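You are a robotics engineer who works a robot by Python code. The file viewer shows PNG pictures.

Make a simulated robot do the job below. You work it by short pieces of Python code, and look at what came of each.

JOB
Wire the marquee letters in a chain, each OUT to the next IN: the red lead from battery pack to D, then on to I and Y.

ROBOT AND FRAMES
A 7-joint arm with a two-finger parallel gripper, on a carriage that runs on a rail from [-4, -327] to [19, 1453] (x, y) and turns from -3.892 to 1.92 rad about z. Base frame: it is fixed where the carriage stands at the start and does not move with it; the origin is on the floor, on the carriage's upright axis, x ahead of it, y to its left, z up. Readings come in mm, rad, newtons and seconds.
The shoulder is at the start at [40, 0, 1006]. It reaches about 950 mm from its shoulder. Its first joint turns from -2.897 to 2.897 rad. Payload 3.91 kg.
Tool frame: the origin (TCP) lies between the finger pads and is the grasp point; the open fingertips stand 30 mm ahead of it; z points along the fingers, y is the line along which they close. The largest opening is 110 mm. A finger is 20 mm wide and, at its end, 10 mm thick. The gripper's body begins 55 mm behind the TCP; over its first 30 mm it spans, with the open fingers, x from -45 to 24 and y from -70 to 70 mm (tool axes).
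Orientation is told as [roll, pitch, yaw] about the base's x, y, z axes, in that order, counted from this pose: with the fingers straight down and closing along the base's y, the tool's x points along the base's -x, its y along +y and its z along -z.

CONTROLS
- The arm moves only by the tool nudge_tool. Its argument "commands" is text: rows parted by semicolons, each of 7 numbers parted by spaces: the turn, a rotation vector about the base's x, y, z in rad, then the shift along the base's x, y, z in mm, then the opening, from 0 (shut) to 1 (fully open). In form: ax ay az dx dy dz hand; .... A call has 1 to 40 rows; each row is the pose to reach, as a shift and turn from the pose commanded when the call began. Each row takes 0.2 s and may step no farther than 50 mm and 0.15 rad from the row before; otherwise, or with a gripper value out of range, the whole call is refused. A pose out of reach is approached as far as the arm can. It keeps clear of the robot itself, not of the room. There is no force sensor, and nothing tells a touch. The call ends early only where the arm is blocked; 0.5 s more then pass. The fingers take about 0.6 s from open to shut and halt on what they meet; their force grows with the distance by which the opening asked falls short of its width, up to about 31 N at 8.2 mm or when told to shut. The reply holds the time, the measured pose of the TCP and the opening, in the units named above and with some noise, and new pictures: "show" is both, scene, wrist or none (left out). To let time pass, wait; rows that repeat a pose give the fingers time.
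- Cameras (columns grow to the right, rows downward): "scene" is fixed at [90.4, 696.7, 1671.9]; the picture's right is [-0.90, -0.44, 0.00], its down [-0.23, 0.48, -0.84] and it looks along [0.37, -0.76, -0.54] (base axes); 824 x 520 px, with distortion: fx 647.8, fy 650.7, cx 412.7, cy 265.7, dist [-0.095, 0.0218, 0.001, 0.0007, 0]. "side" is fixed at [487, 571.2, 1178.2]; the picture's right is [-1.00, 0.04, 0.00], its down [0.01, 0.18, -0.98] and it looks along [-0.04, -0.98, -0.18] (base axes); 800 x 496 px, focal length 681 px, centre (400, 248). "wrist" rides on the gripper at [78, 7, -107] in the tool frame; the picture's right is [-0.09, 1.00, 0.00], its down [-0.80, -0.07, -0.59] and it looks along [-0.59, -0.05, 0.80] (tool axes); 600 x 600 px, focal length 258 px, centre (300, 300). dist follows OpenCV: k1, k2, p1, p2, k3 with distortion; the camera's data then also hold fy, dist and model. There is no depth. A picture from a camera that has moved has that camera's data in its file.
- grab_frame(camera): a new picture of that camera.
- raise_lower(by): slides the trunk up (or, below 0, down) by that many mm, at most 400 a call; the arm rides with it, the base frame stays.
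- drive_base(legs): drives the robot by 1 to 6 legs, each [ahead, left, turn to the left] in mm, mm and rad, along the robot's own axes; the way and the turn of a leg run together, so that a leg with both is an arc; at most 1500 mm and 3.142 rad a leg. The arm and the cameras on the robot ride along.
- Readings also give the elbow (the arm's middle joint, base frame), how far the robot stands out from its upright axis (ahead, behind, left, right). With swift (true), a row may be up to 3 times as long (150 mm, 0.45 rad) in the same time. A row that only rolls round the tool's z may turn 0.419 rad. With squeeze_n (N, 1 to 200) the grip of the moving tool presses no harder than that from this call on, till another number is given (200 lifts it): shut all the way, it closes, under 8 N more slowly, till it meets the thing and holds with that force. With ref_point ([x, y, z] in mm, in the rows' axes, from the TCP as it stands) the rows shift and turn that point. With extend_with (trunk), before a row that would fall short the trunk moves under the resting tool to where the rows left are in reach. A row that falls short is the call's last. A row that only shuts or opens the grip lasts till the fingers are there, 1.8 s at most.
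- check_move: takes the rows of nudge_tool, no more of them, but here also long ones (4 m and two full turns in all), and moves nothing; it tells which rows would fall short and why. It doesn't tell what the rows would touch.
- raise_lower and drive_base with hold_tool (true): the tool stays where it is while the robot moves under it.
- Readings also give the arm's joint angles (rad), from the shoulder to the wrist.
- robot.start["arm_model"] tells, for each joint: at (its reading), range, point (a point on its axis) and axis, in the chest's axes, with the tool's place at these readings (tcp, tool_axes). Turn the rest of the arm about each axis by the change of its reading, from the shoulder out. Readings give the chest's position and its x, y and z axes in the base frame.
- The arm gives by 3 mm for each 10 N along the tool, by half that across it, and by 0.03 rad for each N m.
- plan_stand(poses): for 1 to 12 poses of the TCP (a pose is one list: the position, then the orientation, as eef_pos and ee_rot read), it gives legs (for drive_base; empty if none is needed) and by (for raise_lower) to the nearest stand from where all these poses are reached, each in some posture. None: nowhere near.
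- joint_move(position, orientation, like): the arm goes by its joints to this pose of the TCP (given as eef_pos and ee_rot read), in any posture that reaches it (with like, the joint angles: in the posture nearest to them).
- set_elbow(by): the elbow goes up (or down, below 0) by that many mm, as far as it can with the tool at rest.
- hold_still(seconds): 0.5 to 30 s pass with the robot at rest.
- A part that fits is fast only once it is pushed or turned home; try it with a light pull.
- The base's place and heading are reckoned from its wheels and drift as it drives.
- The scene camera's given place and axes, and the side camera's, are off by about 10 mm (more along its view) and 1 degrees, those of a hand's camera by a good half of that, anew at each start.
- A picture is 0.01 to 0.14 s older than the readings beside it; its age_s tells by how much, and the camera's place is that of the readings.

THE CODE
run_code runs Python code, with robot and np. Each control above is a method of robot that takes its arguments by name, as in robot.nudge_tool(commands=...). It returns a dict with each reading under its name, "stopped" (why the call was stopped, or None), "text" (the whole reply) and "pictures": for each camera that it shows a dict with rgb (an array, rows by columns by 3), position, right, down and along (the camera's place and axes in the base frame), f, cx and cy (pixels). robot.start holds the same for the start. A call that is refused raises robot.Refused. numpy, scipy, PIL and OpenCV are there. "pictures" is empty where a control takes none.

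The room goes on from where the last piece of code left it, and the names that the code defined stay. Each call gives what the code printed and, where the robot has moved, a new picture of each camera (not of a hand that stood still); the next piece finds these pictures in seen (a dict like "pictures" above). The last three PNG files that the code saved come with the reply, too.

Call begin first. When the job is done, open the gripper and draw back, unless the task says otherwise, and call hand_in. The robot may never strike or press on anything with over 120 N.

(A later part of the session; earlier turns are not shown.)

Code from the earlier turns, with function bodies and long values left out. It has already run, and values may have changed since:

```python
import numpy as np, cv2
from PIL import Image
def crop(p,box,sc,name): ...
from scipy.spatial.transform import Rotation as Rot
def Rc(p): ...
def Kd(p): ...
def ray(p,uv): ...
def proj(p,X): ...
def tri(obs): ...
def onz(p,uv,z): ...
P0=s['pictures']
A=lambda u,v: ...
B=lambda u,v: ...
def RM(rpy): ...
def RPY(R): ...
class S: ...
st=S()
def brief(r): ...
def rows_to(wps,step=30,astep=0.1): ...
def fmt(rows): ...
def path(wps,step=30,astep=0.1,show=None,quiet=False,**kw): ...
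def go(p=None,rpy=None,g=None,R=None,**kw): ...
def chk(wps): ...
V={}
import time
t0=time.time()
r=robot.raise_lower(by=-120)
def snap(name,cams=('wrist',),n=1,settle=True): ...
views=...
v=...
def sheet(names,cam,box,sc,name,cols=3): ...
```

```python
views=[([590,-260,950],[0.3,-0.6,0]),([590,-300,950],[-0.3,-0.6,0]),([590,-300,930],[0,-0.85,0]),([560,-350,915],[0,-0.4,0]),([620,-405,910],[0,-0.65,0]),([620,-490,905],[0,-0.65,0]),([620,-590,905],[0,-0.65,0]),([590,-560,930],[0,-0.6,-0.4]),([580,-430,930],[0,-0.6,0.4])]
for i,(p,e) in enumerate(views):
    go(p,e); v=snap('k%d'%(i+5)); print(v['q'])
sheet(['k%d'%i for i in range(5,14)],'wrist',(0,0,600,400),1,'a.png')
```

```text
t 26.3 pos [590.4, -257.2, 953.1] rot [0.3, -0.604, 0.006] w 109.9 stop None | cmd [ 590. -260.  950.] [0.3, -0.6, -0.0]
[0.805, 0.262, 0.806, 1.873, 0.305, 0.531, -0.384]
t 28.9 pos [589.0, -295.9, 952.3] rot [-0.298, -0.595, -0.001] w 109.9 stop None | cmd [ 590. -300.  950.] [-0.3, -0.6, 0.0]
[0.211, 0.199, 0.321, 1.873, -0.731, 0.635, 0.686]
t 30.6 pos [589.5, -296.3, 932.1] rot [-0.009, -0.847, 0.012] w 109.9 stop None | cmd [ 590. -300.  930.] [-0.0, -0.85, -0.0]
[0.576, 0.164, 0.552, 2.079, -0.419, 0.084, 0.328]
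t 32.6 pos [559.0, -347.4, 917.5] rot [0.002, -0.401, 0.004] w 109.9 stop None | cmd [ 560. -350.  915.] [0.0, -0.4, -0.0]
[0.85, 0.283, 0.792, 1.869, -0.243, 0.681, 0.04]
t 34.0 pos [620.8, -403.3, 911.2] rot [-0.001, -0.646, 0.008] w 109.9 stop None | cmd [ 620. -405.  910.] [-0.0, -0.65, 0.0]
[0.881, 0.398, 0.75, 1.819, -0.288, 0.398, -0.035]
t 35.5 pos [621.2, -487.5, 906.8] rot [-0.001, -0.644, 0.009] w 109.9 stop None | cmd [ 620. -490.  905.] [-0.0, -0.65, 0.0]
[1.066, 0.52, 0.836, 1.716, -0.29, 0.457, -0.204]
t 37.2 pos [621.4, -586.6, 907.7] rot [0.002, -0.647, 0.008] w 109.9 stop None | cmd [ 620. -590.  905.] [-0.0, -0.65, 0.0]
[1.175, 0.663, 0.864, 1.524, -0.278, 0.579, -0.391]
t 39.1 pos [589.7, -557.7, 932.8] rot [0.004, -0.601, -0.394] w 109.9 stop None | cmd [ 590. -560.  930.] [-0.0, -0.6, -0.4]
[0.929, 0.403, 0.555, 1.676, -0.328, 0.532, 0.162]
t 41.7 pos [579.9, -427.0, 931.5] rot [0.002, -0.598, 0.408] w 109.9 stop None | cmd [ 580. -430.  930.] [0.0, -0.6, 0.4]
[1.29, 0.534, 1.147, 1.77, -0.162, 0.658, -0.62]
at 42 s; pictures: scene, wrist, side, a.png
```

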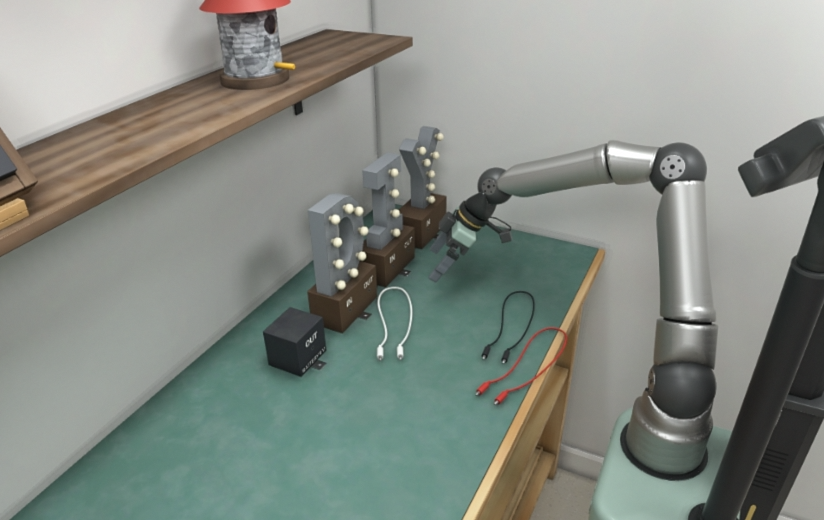

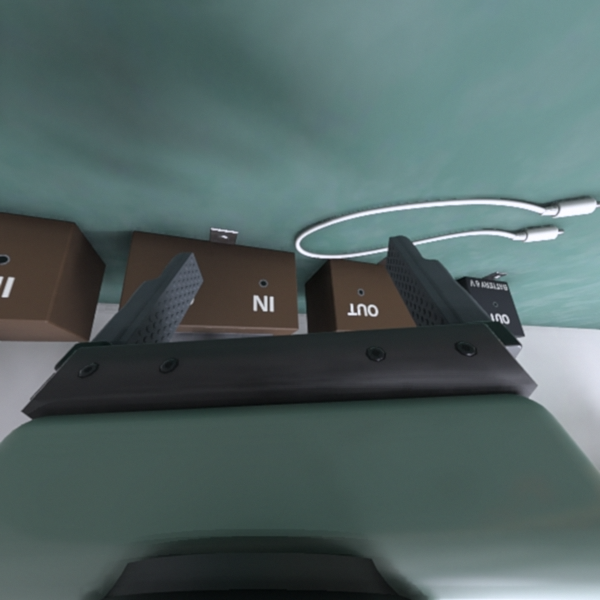

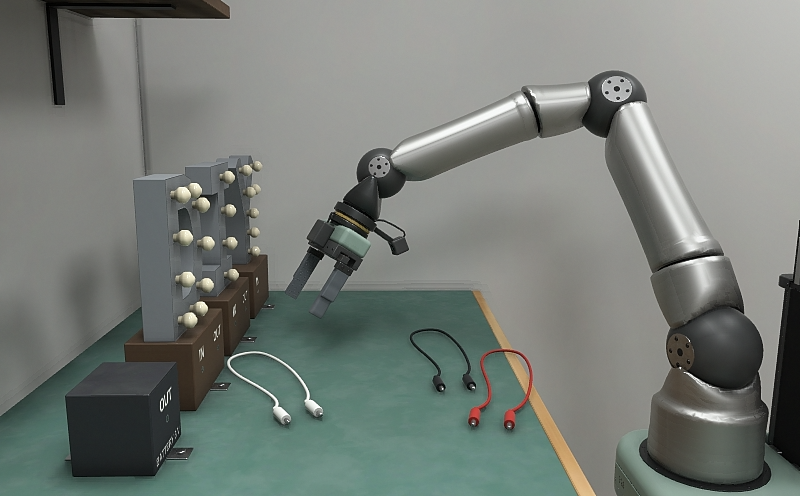

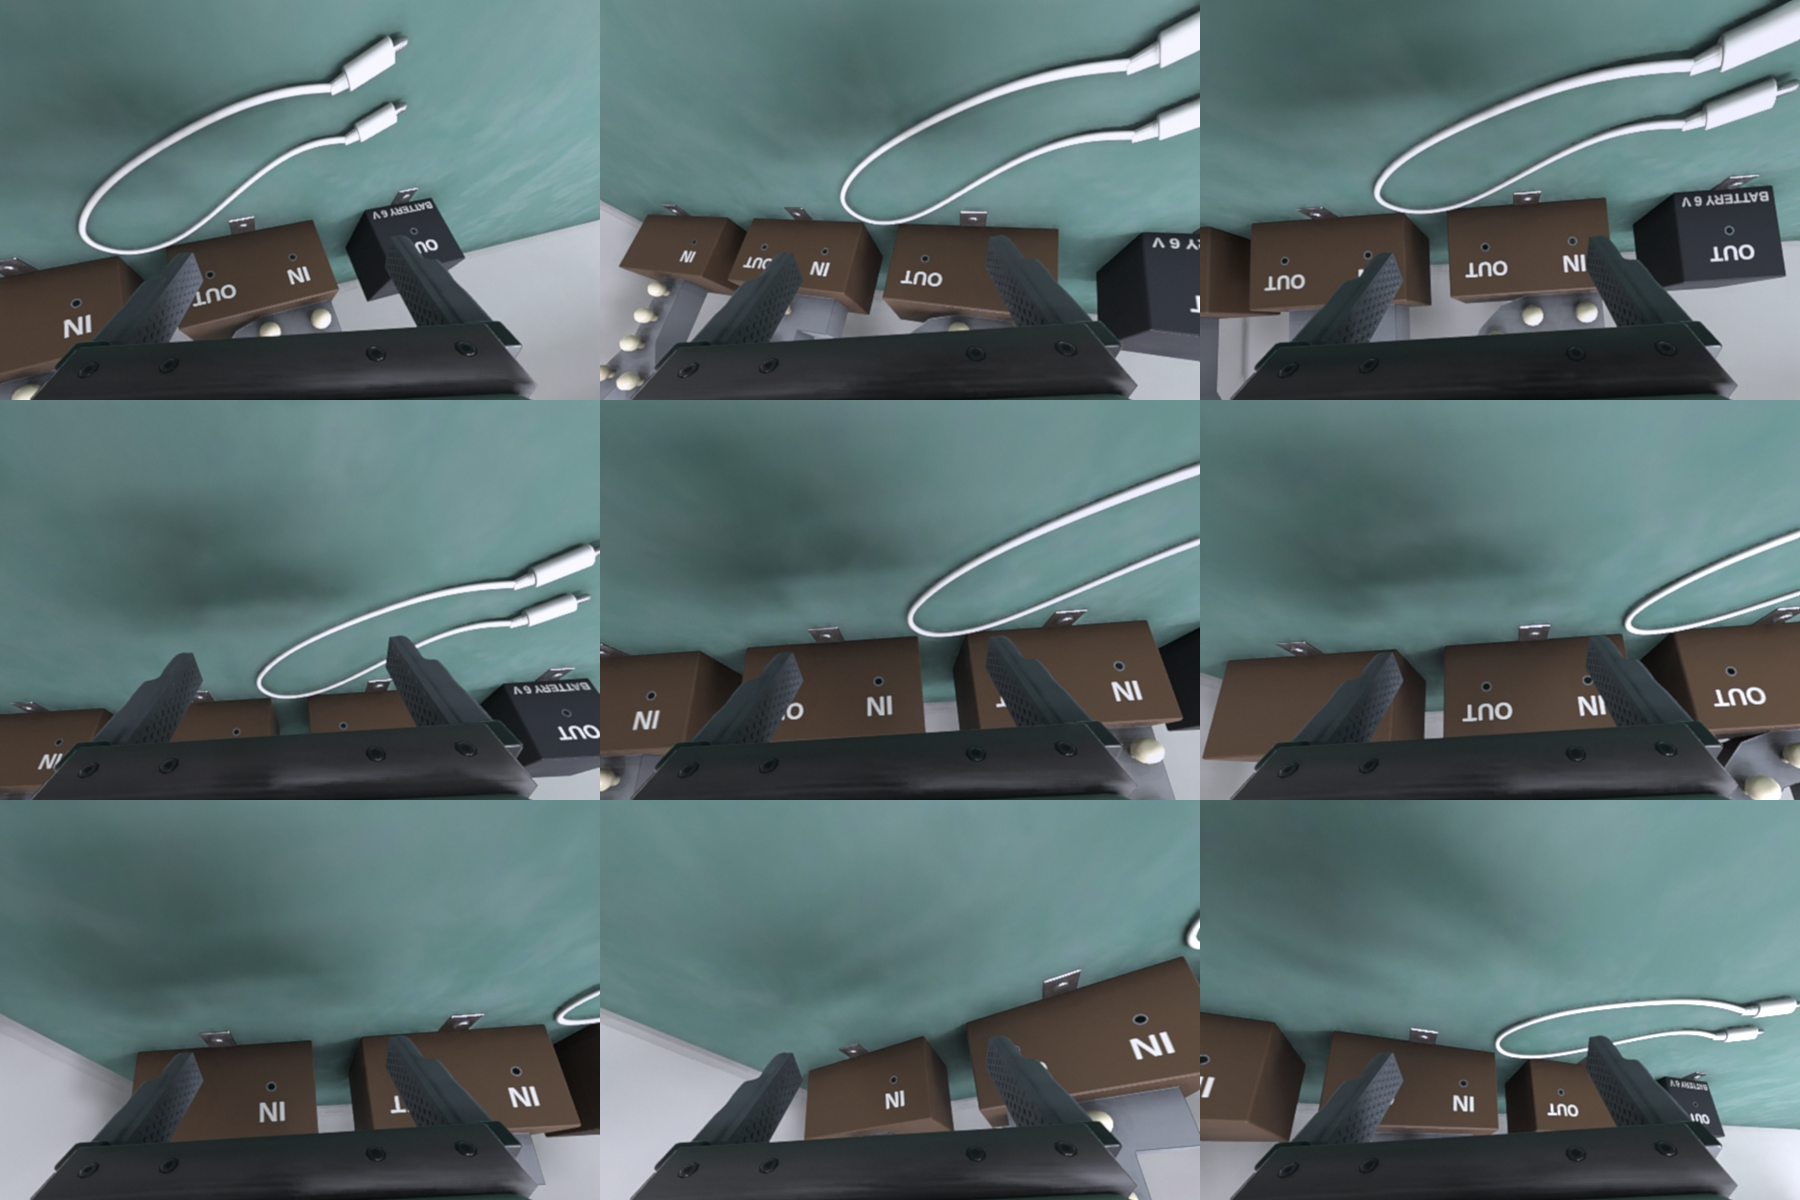

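```python
from scipy.optimize import least_squares
from scipy.ndimage import map_coordinates, gaussian_filter
obs0={'k0':dict(B=(491,265),DI=(332,275),DO=(243,280),II=(125,288),IO=(41,293)),
'k1':dict(B=(368,274),DI=(215,284),DO=(129,289),II=(15,297)),
'k2':dict(B=(294,286),DI=(127,297),DO=(35,302)),
'k3':dict(B=(309,284),DI=(153,266),DO=(22,251)),
'k4':dict(B=(450,244),DI=(293,284),DO=(233,300)),
'k5':dict(B=(414,231),DI=(292,257),DO=(210,274),II=(76,303)),
'k6':dict(DO=(325,258),II=(226,250),IO=(164,247),YI=(94,242)),
'k7':dict(B=(529,230),DI=(372,241),DO=(285,247),II=(168,255),IO=(85,261)),
'k8':dict(B=(566,313),DO=(343,326),II=(236,332),YI=(58,342)),
'k9':dict(DI=(519,266),II=(278,281),YI=(51,296)),
'k10':dict(DO=(531,271),IO=(286,287)),
'k11':dict(II=(516,271),YI=(271,286)),
'k12':dict(II=(540,219),YI=(293,280)),
'k13':dict(B=(495,304),DO=(361,292),II=(263,283))}
# nominal mount
v=V['k0']; Tc0=v['R'].T@(v['wrist']['position']-v['p']); 
Ms=[V[k]['R'].T@Rc(V[k]['wrist']).T for k in obs0]; Mc0=Rot.from_matrix(Ms).mean().as_matrix()
Tc0=np.mean([V[k]['R'].T@(V[k]['wrist']['position']-V[k]['p']) for k in obs0],0)
print(Tc0,Mc0)
def toolpose(w):
    # finer tool pose from the camera data (4 decimals)
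    R=Rot.from_matrix(Rc(w).T@Mc0.T).as_matrix(); return np.array(w['position'])-R@Tc0,R
cal=np.zeros(7)
def cam(w,c=None):
    c=cal if c is None else c
    p,R=toolpose(w); M=R@Mc0@Rot.from_rotvec(c[3:6]).as_matrix()
    o=dict(w); o['position']=p+R@(Tc0+c[:3]); o['right'],o['down'],o['along']=M.T; o['f']=w['f']*(1+c[6]); return o
names=['B','DI','DO','II','IO','YI']
SK={n:tri([(V[k]['wrist'],o[n]) for k,o in obs0.items() if n in o])[0] for n in names}
print(SK)
def ringfit(w,X,uv0,rad=3.6,sr=2.5):
    c=cam(w); a=np.linspace(0,2*np.pi,32,endpoint=False)
    def off(r): return proj(c,X+r*np.c_[0*a,np.cos(a),np.sin(a)])-proj(c,X)
    im=w['rgb'][...,2].astype(float)*0.6+w['rgb'][...,1]*0.4
    o1,o2,o3=off(rad),off(rad*0.5),off(rad*1.5)
    def sc(u):
        f=lambda o:map_coordinates(im,[o[:,1]+u[1],o[:,0]+u[0]],order=3,mode='nearest',prefilter=False).mean()
        return f(o1)-0.5*f(o2)-0.5*f(o3)
    u=np.array(uv0,float)
    for r_,n_ in((sr,11),(0.5,11),(0.1,5)):
        g=np.linspace(-r_,r_,n_); cand=[u+[a_,b_] for a_ in g for b_ in g]; ss=[sc(q) for q in cand]; u=cand[int(np.argmax(ss))]
    return u+0.5,max(ss)
for rad in (2.8,3.2,3.6,4.0,4.4): print(rad,ringfit(V['k2']['wrist'],SK['B'],obs0['k2']['B'],rad),ringfit(V['k11']['wrist'],SK['YI'],obs0['k11']['YI'],rad))
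crop(V['k11']['wrist'],(256,271,286,301),20,'a.png')
```

```text
[  77.98    7.02 -107.64] [[-0.09 -0.8  -0.59]
 [ 1.   -0.07 -0.05]
 [-0.   -0.59  0.8 ]]
{'B': array([695.82, -90.08, 874.28]), 'DI': array([ 691.19, -231.73,  875.12]), 'DO': array([ 689.81, -312.02,  875.25]), 'II': array([ 686.04, -420.93,  876.1 ]), 'IO': array([ 684.88, -501.42,  875.86]), 'YI': array([ 681.43, -609.29,  876.89])}
2.8 (array([294.5, 286.6]), np.float64(17.470140795599193)) (array([271.45, 286.55]), np.float64(17.035680487132396))
3.2 (array([294.15, 286.55]), np.float64(37.847824484978055)) (array([271.4 , 286.65]), np.float64(31.876051790492895))
3.6 (array([294.15, 286.55]), np.float64(47.60557587012431)) (array([271.4 , 286.65]), np.float64(36.265098381849555))
4.0 (array([294.1 , 286.55]), np.float64(43.18123916571929)) (array([271.35, 286.7 ]), np.float64(30.512044534159955))
4.4 (array([294.05, 286.55]), np.float64(29.65130428051737)) (array([271.35, 286.8 ]), np.float64(19.882309920736954))
at 42 s; pictures: a.png
```

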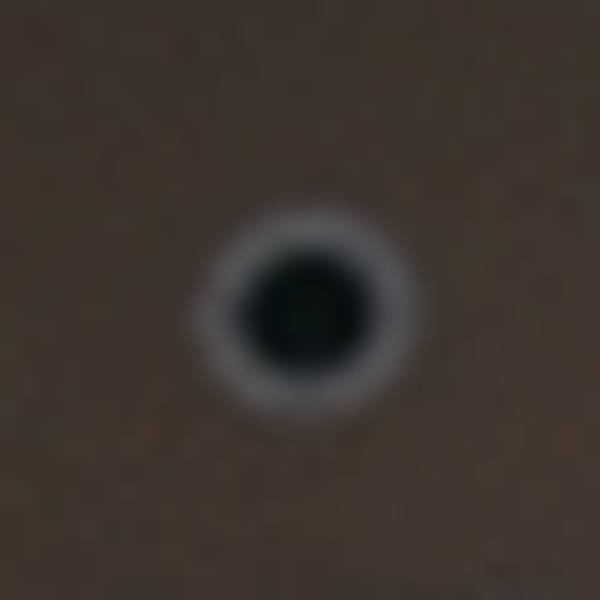

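```python
OB=[]
for k,o in obs0.items():
    for n,uv in o.items():
        u,sc=ringfit(V[k]['wrist'],SK[n],uv); OB.append((k,n,u,sc))
print([(k,n,round(sc)) for k,n,u,sc in OB if sc<25])
def res(x,usef=True):
    c=x[:7].copy(); X=x[7:].reshape(-1,3); r=[]
    cs={k:cam(V[k]['wrist'],c) for k in obs0}
    for k,n,u,sc in OB: r+=list(proj(cs[k],X[names.index(n)])-u)
    return np.r_[r,c[:3]/20,c[3:6]/0.04,c[6]/(0.02 if usef else 1e-5)]
for usef in (True,False):
    f=least_squares(res,np.r_[np.zeros(7),np.ravel([SK[n] for n in names])],args=(usef,),loss='soft_l1',f_scale=0.5,x_scale='jac')
    r=f.fun[:-7].reshape(-1,2); C=np.linalg.inv(f.jac.T@f.jac)*r.var()
    print('cal',np.round(f.x[:7],4).tolist(),'sd',np.round(np.sqrt(np.diag(C))[:7],4).tolist(),'rms',r.std(0)); print(f.x[7:].reshape(-1,3))
for (k,n,u,sc),e in zip(OB,r): print(k,n,e,end=' | ')
```

```text
[('k1', 'II', 24), ('k4', 'DO', 18), ('k5', 'B', 24), ('k5', 'DI', 24), ('k6', 'II', 23), ('k6', 'IO', 18), ('k6', 'YI', 8), ('k8', 'II', 24), ('k8', 'YI', 19), ('k13', 'B', 10), ('k13', 'DO', 24)]
cal [-5.9879, 3.8306, -0.185, -0.0114, -0.0002, -0.0035, 0.0049] sd [1.5412, 1.1745, 1.7584, 0.0035, 0.0029, 0.0011, 0.0079] rms [0.84 0.48]
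[[ 700.74  -87.04  880.76]
 [ 697.35 -228.    881.39]
 [ 695.74 -308.06  881.76]
 [ 692.9  -417.44  882.29]
 [ 692.12 -497.78  882.41]
 [ 690.68 -606.98  882.41]]
cal [-6.4645, 3.766, 0.6445, -0.0117, 0.0001, -0.0035, 0.0] sd [1.2932, 1.1352, 1.1538, 0.0035, 0.0028, 0.0011, 0.0] rms [0.84 0.48]
[[ 700.39  -86.99  880.81]
 [ 697.27 -227.94  881.33]
 [ 695.69 -307.97  881.7 ]
 [ 692.84 -417.43  882.23]
 [ 691.86 -497.71  882.42]
 [ 690.52 -606.89  882.4 ]]
k0 B [0.1  0.87] | k0 DI [0.94 0.48] | k0 DO [1.49 0.38] | k0 II [1.75 0.15] | k0 IO [1.82 0.06] | k1 B [-0.46 -0.35] | k1 DI [ 0.28 -0.71] | k1 DO [ 0.81 -0.71] | k1 II [ 0.71 -0.99] | k2 B [0.09 0.2 ] | k2 DI [-0.58  0.36] | k2 DO [-0.78  0.61] | k3 B [ 1.16 -0.11] | k3 DI [ 0.69 -0.36] | k3 DO [ 0.35 -0.26] | k4 B [-0.25 -0.82] | k4 DI [-0.4  -1.14] | k4 DO [-0.31 -1.03] | k5 B [0.75 0.56] | k5 DI [0.22 0.46] | k5 DO [-0.08  0.6 ] | k5 II [-0.88  0.56] | k6 DO [-0.38  0.47] | k6 II [-0.08  0.04] | k6 IO [-0.25  0.1 ] | k6 YI [ 0.72 -0.12] | k7 B [-2.24 -0.09] | k7 DI [-1.66 -0.15] | k7 DO [-1.33 -0.1 ] | k7 II [-1.11 -0.12] | k7 IO [-1.48 -0.11] | k8 B [0.87 0.12] | k8 DO [0.35 0.29] | k8 II [0.06 0.18] | k8 YI [-0.21  0.44] | k9 DI [-0.19  0.4 ] | k9 II [0.27 0.09] | k9 YI [-0.25  0.06] | k10 DO [ 0.15 -0.1 ] | k10 IO [0.11 0.01] | k11 II [0.64 0.31] | k11 YI [-0.13 -0.06] | k12 II [-0.06 -0.11] | k12 YI [ 0.53 -0.29] | k13 B [-0.69 -0.79] | k13 DO [-0.92 -0.77] | k13 II [-0.88 -0.73] |
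at 42 s; pictures: none, as the robot has not moved
```

```python
cal=f.x[:7].copy(); SK={n:x for n,x in zip(names,f.x[7:].reshape(-1,3))}
from PIL import ImageDraw
def zoom(w,box,sc,name=None,marks=(),grid=10,gain=1.0,lines=()):
    im=Image.fromarray(np.clip(w['rgb']*gain,0,255).astype(np.uint8)).crop(box); im=im.resize((int(im.width*sc),int(im.height*sc)),Image.BICUBIC); d=ImageDraw.Draw(im)
    if grid:
        for u in range((box[0]//grid+1)*grid,box[2],grid):
            d.line([((u-box[0])*sc,0),((u-box[0])*sc,6)],fill='yellow'); d.text(((u-box[0])*sc-8,7),str(u),fill='yellow')
        for v_ in range((box[1]//grid+1)*grid,box[3],grid):
            d.line([(0,(v_-box[1])*sc),(6,(v_-box[1])*sc)],fill='yellow'); d.text((8,(v_-box[1])*sc-5),str(v_),fill='yellow')
    for m in marks:
        x,y=(m[0]-box[0])*sc,(m[1]-box[1])*sc; col=m[2] if len(m)>2 else 'cyan'
        d.line([(x-5,y),(x+5,y)],fill=col); d.line([(x,y-5),(x,y+5)],fill=col)
    for L,col in lines:
        d.line([((a-box[0])*sc,(b-box[1])*sc) for a,b in L],fill=col)
    if name: im.save(name)
    return im
def cat(ims,name,cols=None):
    cols=cols or len(ims); W=max(i.width for i in ims);H=max(i.height for i in ims)
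    o=Image.new('RGB',(W*cols,H*((len(ims)+cols-1)//cols)))
    for i,m in enumerate(ims): o.paste(m,(W*(i%cols),H*(i//cols)))
    o.save(name)
cat([zoom(V['k3']['wrist'],(170,35,310,175),6),zoom(V['k0']['wrist'],(385,20,525,170),6)],'a.png')
cat([zoom(V['k4']['wrist'],(190,70,330,210),6),zoom(V['k1']['wrist'],(150,45,300,195),6)],'b.png')
```

```text
at 42 s; pictures: a.png, b.png
```

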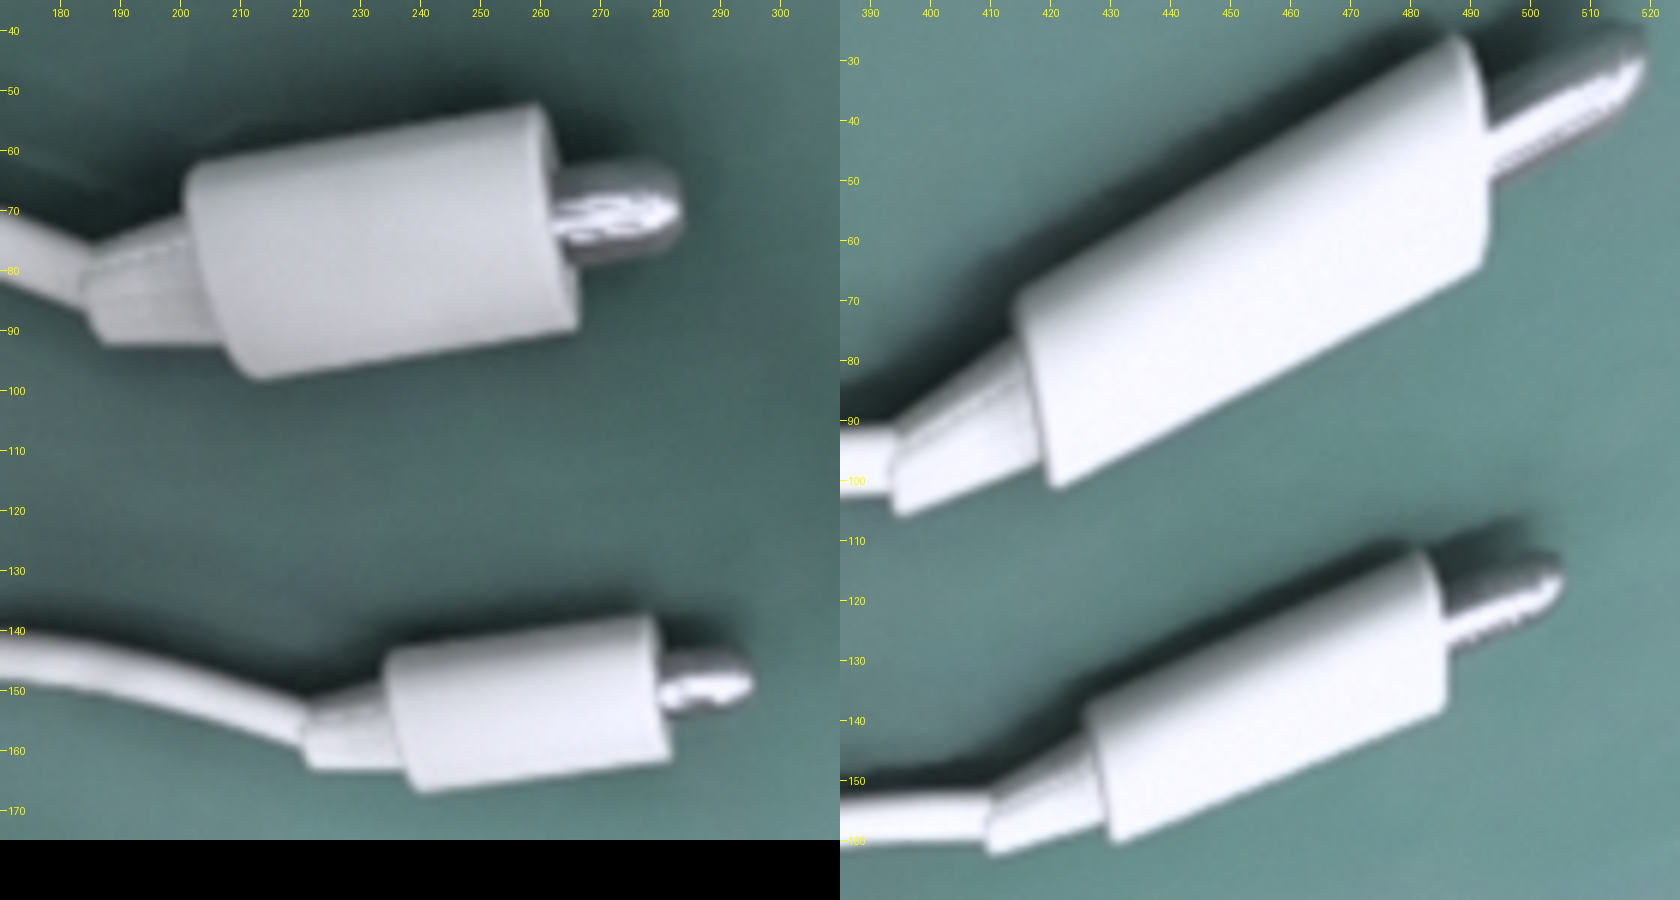

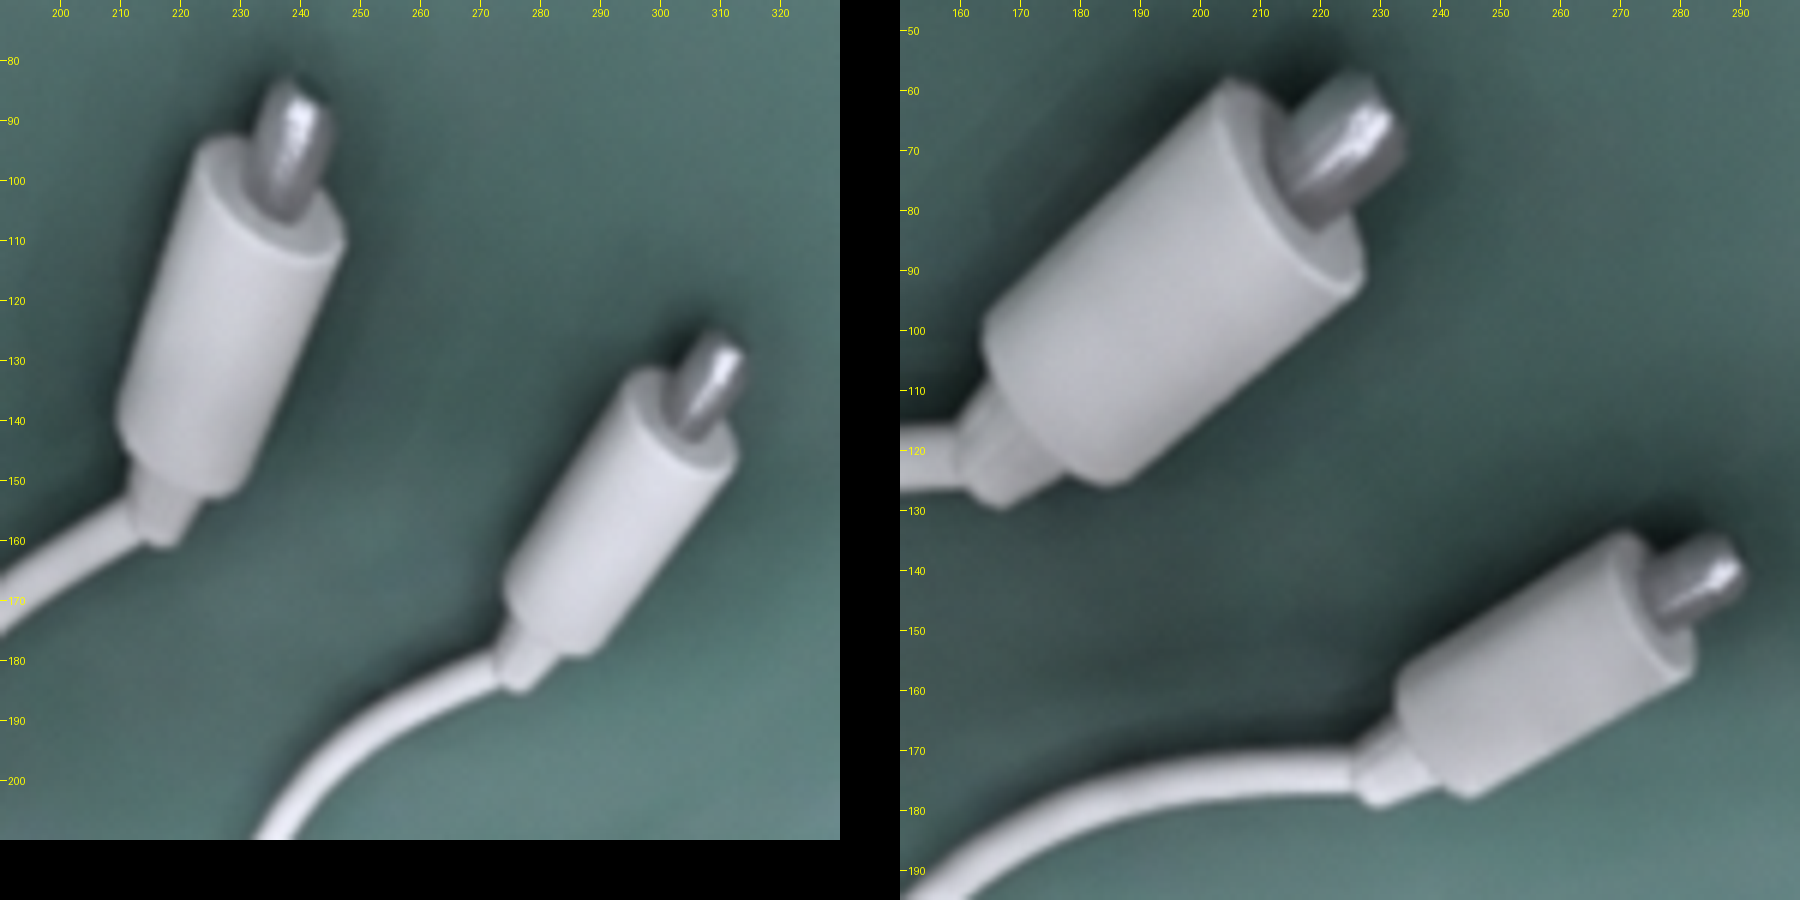

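```python
D={'w2':{'k3':[(283,70),(262.5,71.5),(207,80),(186.5,84.5)],'k0':[(517,29),(489.5,45),(418,85.5),(394,98)],'k4':[(240.5,86.5),(235,102),(220.5,144),(215.5,156)],'k1':[(229,63.5),(215,76),(175.5,110),(165,122)]},
'w1':{'k3':[(295,149),(279.5,150),(237,155),(222,157.5)],'k0':[(504,115),(483.5,125),(428.5,149),(410,157)],'k4':[(311,128),(303.5,139.5),(283,172),(276,181)],'k1':[(288,140),(275,146),(240,167),(228,174)]}}
PL={}
for n,o in D.items():
    Xs=[]
    for i in range(4):
        X,e=tri([(cam(V[k]['wrist']),u[i]) for k,u in o.items()]); Xs.append(X); print(n,i,X,e)
    Xs=np.array(Xs); PL[n]=Xs; print(np.linalg.norm(np.diff(Xs,axis=0),axis=1), np.arctan2(*(Xs[0]-Xs[3])[[1,0]]))
c=cam(V['k3']['wrist'])
print('dia',np.linalg.norm(np.array([259.5,52])-[266.3,89.6])*((PL['w2'][1]-c['position'])@c['along'])/c['f'])
W=lambda k:cam(V[k]['wrist'])
print('D bottom IN corner',*tri([(W('k0'),(364.5,235)),(W('k1'),(253,244)),(W('k4'),(322,242)),(W('k5'),(313,220)),(W('k7'),(405,198))]))
print('bat bottom',*tri([(W('k2'),(343,241)),(W('k4'),(506,182.5)),(W('k3'),(342,257))]))
print('D top corner',*tri([(W('k0'),(375,322)),(W('k5'),(339,287)),(W('k7'),(412,281))]))
print('bulb1',*tri([(W('k5'),(321,319)),(W('k7'),(386,312)),(cam(V['c1']['wrist']),proj(cam(V['c1']['wrist']),[0,0,0]))][:2]))
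print('bulb2',*tri([(W('k5'),(270,331)),(W('k7'),(332,315))]))
for k,(a,b) in {'bulb':((303,524),(358,457)),'bulbtop':((286,327),(342,155))}.items(): print(k,*tri([(P0['scene'],A(*a)),(P0['side'],B(*b))]))
```

```text
w2 0 [ 547.97 -165.98  846.67] [1.48, 1.37, 0.39, 0.5]
w2 1 [ 552.18 -173.45  846.1 ] [1.22, 1.08, 0.32, 0.46]
w2 2 [ 564.33 -196.26  846.48] [0.76, 0.91, 0.93, 0.83]
w2 3 [ 569.51 -204.93  845.87] [1.02, 1.04, 0.59, 0.54]
[ 8.59 25.85 10.12] 2.075915803572272
w1 0 [ 583.48 -146.82  846.94] [1.18, 1.78, 0.31, 0.35]
w1 1 [ 587.91 -154.24  846.21] [1.13, 1.16, 0.32, 0.23]
w1 2 [ 600.66 -177.04  846.  ] [0.64, 1.19, 1.08, 0.4]
w1 3 [ 605.24 -185.6   845.95] [0.59, 0.97, 0.7, 0.43]
[ 8.68 26.12  9.71] 2.0821624438980484
dia 16.86555056995774
D bottom IN corner [ 699.62 -193.69  842.31] [1.2, 0.64, 1.24, 0.59, 0.85]
bat bottom [706.78 -41.67 839.2 ] [0.66, 0.82, 0.18]
D top corner [ 695.5  -195.21  923.47] [2.95, 0.86, 2.67]
bulb1 [ 703.3  -218.58  946.96] [0.63, 0.63]
bulb2 [ 696.51 -268.13  946.87] [0.2, 0.2]
bulb [ 695.5  -211.78  945.15] [6.4, 6.4]
bulbtop [ 694.73 -208.21 1094.85] [5.02, 5.02]
at 42 s; pictures: none, as the robot has not moved
```

```python
TZ=838.8
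go([540,-100,940],[0,-0.55,0])
snap('f110',('wrist','side'))
path([(None,None,0.30),(None,None,0.30)]); snap('f33',('wrist','side'))
path([(None,None,0.14),(None,None,0.14)]); snap('f15',('wrist','side'))
path([(None,None,0.0),(None,None,0.0)]); snap('f0',('wrist','side'))
def fcorners(v,wd=None,c=None):
    wd=v['w'] if wd is None else wd
    p,R=toolpose(v['wrist']); L=[]
    for sg in(-1,1):
        L.append([p+R@np.array(q) for q in [(10,sg*wd/2,0),(10,sg*wd/2,30),(-10,sg*wd/2,30),(-10,sg*wd/2,0)]])
        L.append([p+R@np.array(q) for q in [(10,sg*wd/2,30),(10,sg*(wd/2+10),30),(10,sg*(wd/2+10),10)]])
    return L
ims=[]
for k in('f33','f15','f0'):
    v=V[k]; ims.append(zoom(v['wrist'],(240,220,360,350),5,gain=1.6,lines=[(proj(cam(v['wrist']),L),'red') for L in fcorners(v)]))
cat(ims,'a.png')
cat([zoom(V[k]['side'],(270,290,390,420),4,gain=1.3) for k in('f110','f33','f15','f0')],'b.png')
v=V['f110']; zoom(v['wrist'],(100,200,500,360),4,'c.png',gain=1.6,lines=[(proj(cam(v['wrist']),L),'red') for L in fcorners(v)])
```

```text
t 45.1 pos [540.3, -97.9, 942.8] rot [0.0, -0.549, 0.001] w 109.9 stop None | cmd [ 540. -100.  940.] [-0.0, -0.55, -0.0]
t 46.5 pos [540.2, -97.9, 942.9] rot [0.0, -0.549, 0.002] w 33.7 stop None | cmd [ 540. -100.  940.] [-0.0, -0.55, -0.0]
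t 47.8 pos [540.2, -97.9, 942.9] rot [0.0, -0.549, 0.002] w 15.4 stop None | cmd [ 540. -100.  940.] [-0.0, -0.55, -0.0]
t 49.1 pos [540.2, -97.9, 942.9] rot [0.0, -0.549, 0.002] w 0.0 stop None | cmd [ 540. -100.  940.] [-0.0, -0.55, -0.0]
at 50 s; pictures: scene, wrist, side, a.png, b.png, c.png
```

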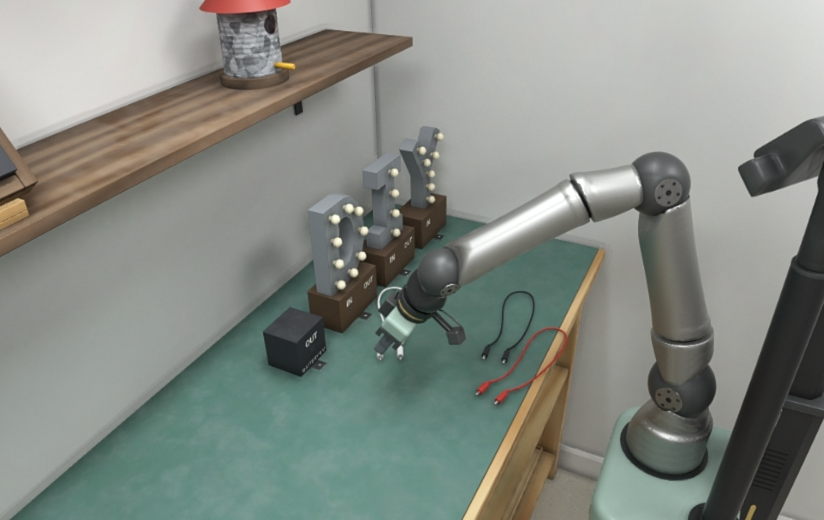

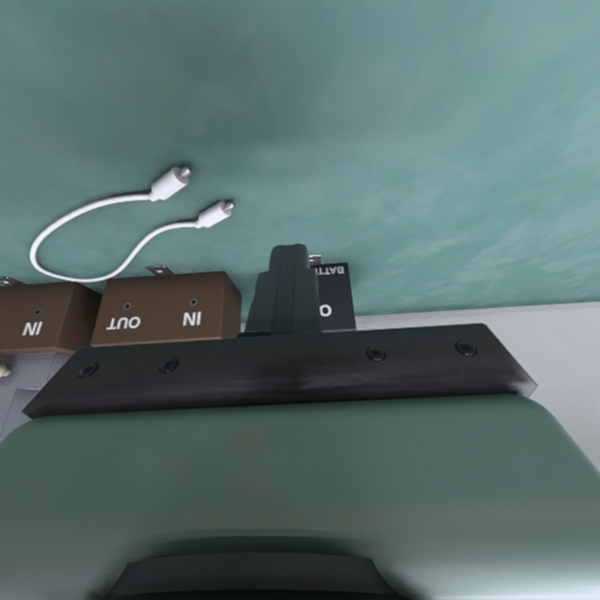

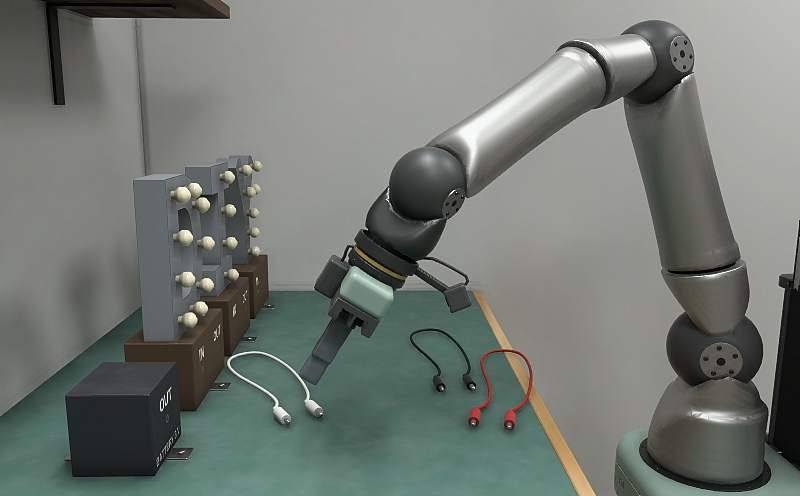

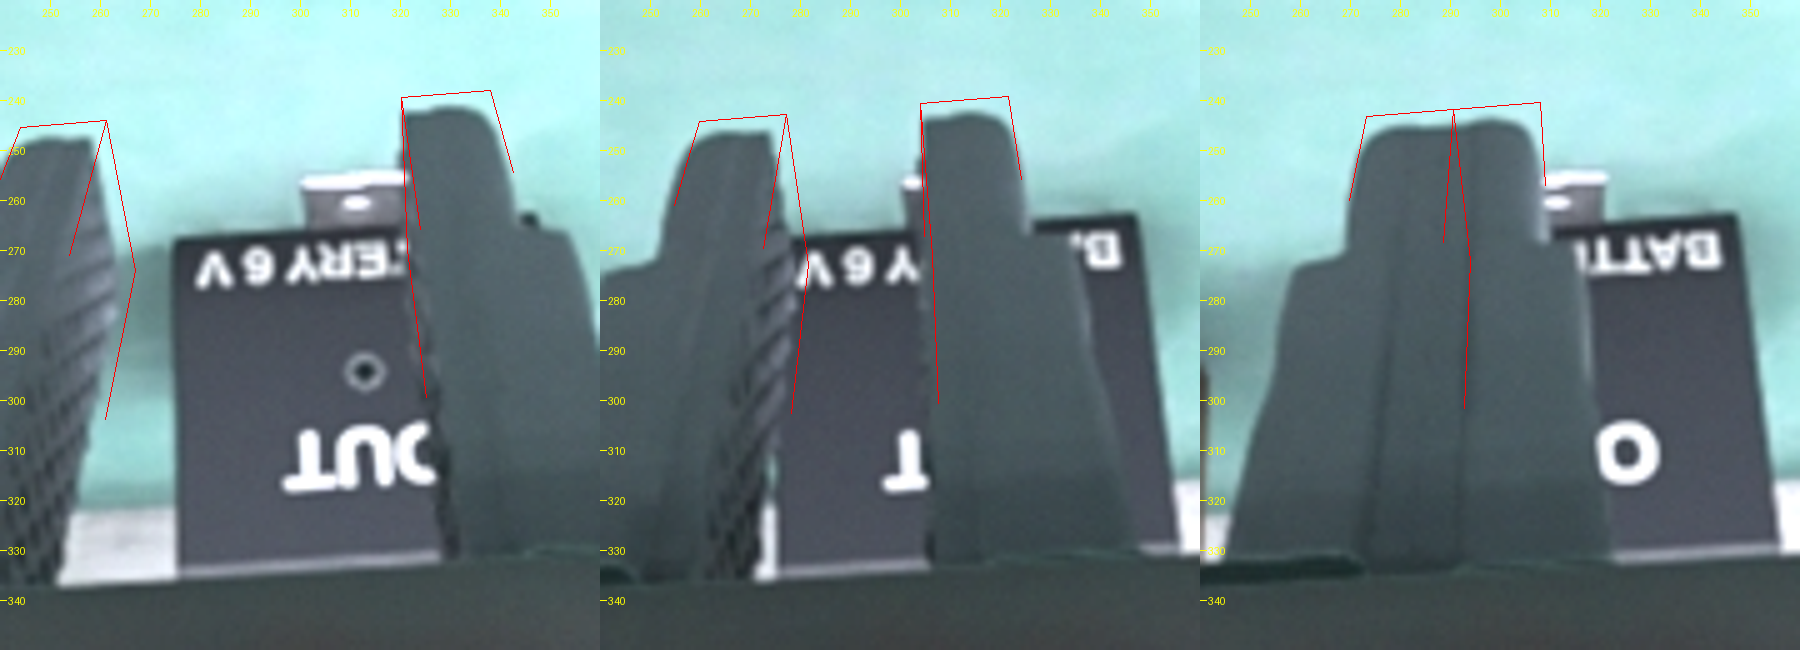

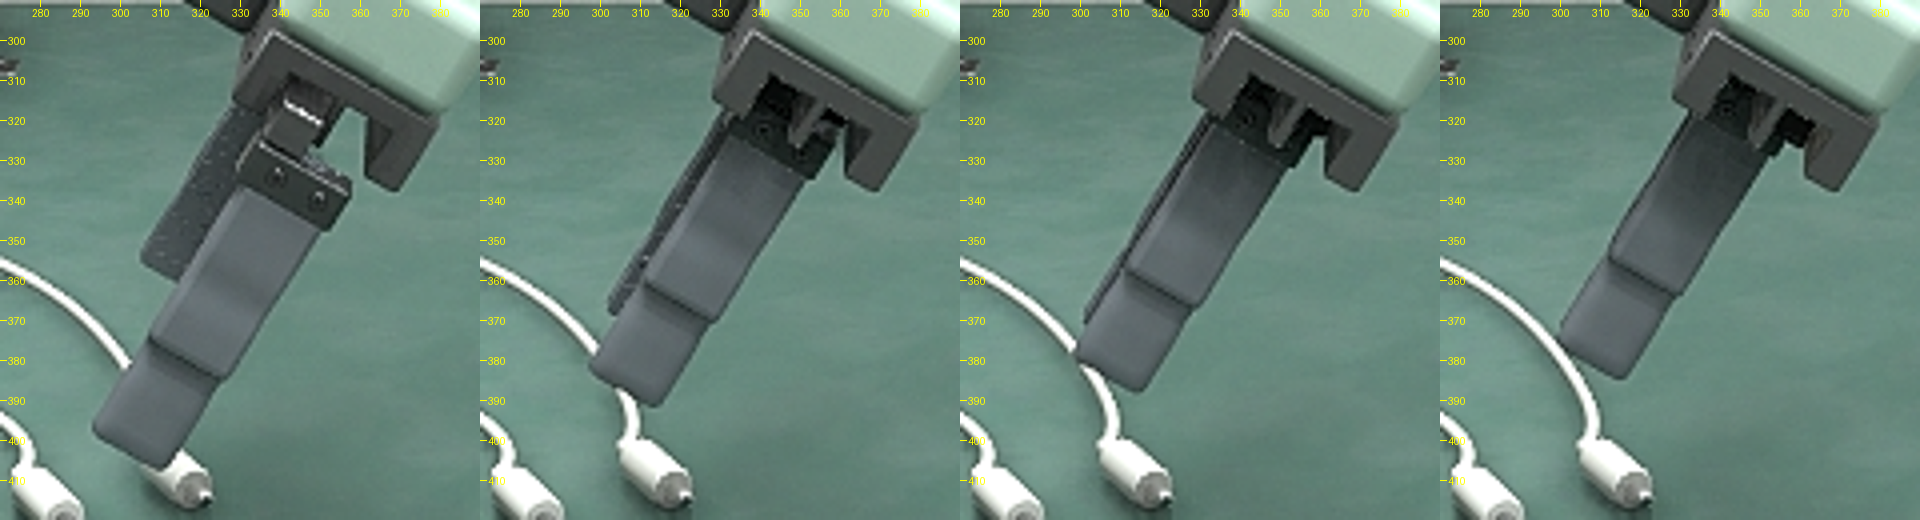

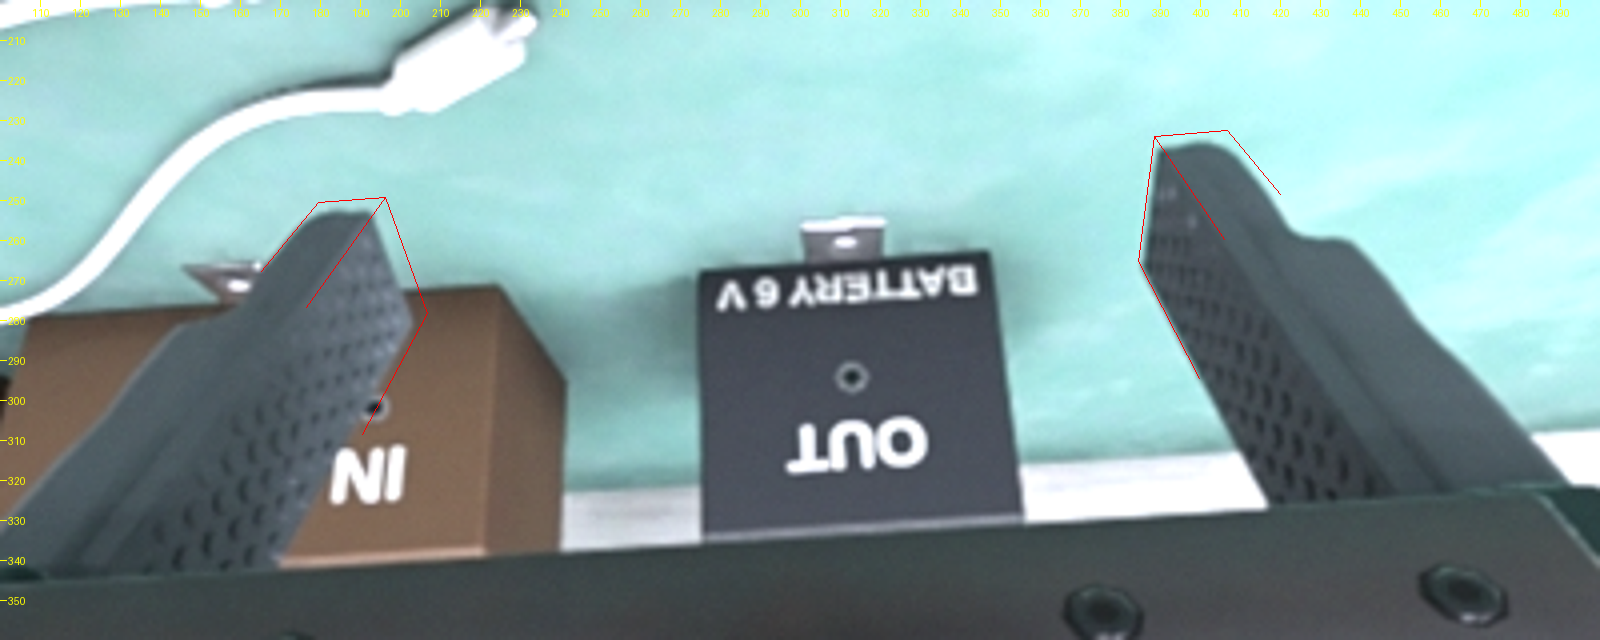

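```python
ks=list(obs0)
def res2(x):
    c=x[:7]; X=x[7:25].reshape(-1,3); dv=x[25:].reshape(-1,6); r=[]; cs={}
    for k,d in zip(ks,dv):
        o=cam(V[k]['wrist'],c); M=Rot.from_rotvec(d[3:]).as_matrix()@Rc(o).T; o['right'],o['down'],o['along']=M.T; o['position']=o['position']+d[:3]; cs[k]=o
    for k,n,u,sc in OB: r+=list((proj(cs[k],X[names.index(n)])-u)/(0.15 if sc>20 else 0.3))
    for k,wd,uvs in(('f110',109.9,[(193.5,252),(388.5,236)]),('f33',33.7,[(258.7,246.7),(319.8,241.7)])):
        v=V[k]; p,R=toolpose(v['wrist'])
        for sg,uv in zip((-1,1),uvs): r+=list((proj(cam(v['wrist'],c),p+R@np.array([9.5,sg*wd/2,29.5]))-uv)/0.8)
    return np.r_[r,c[:3]/5,c[3:6]/0.01,c[6]/0.003,(dv/[.5,.5,.5,.002,.002,.002]).ravel()]
f2=least_squares(res2,np.r_[cal,np.ravel([SK[n] for n in names]),np.zeros(6*len(ks))],x_scale='jac')
print(np.round(f2.x[:7],4).tolist(),'chi',f2.fun.std()); print(f2.x[7:25].reshape(-1,3)); print(f2.x[25:].reshape(-1,6).std(0)*[1,1,1,1e3,1e3,1e3])
cal=f2.x[:7].copy(); SK={n:x for n,x in zip(names,f2.x[7:25].reshape(-1,3))}
for n,o in D.items():
    PL[n]=np.array([tri([(cam(V[k]['wrist']),u[i]) for k,u in o.items()])[0] for i in range(4)]); print(PL[n])
print('bat bottom',*tri([(W('k2'),(343,241)),(W('k4'),(506,182.5)),(W('k3'),(342,257))]))
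zoom(P0['side'],(150,270,350,440),7,'a.png',gain=1.5)
zoom(P0['scene'],(290,200,470,380),7,'b.png',gain=1.5)
```

```text
[-6.8658, 4.8802, 2.1817, -0.0095, -0.0012, -0.0032, -0.0005] chi 0.5340543423144347
[[ 701.05  -86.35  879.39]
 [ 697.89 -227.05  880.06]
 [ 696.14 -307.03  880.39]
 [ 693.78 -416.56  880.85]
 [ 692.6  -496.43  881.06]
 [ 690.7  -605.59  881.27]]
[0.51 0.42 0.31 1.04 0.86 0.89]
[[ 548.65 -164.97  845.81]
 [ 552.85 -172.43  845.21]
 [ 564.97 -195.21  845.52]
 [ 570.14 -203.88  844.88]]
[[ 584.06 -145.91  846.04]
 [ 588.48 -153.31  845.28]
 [ 601.21 -176.07  845.  ]
 [ 605.78 -184.62  844.92]]
bat bottom [706.65 -41.21 838.3 ] [0.41, 0.7, 0.36]
at 50 s; pictures: a.png, b.png
```

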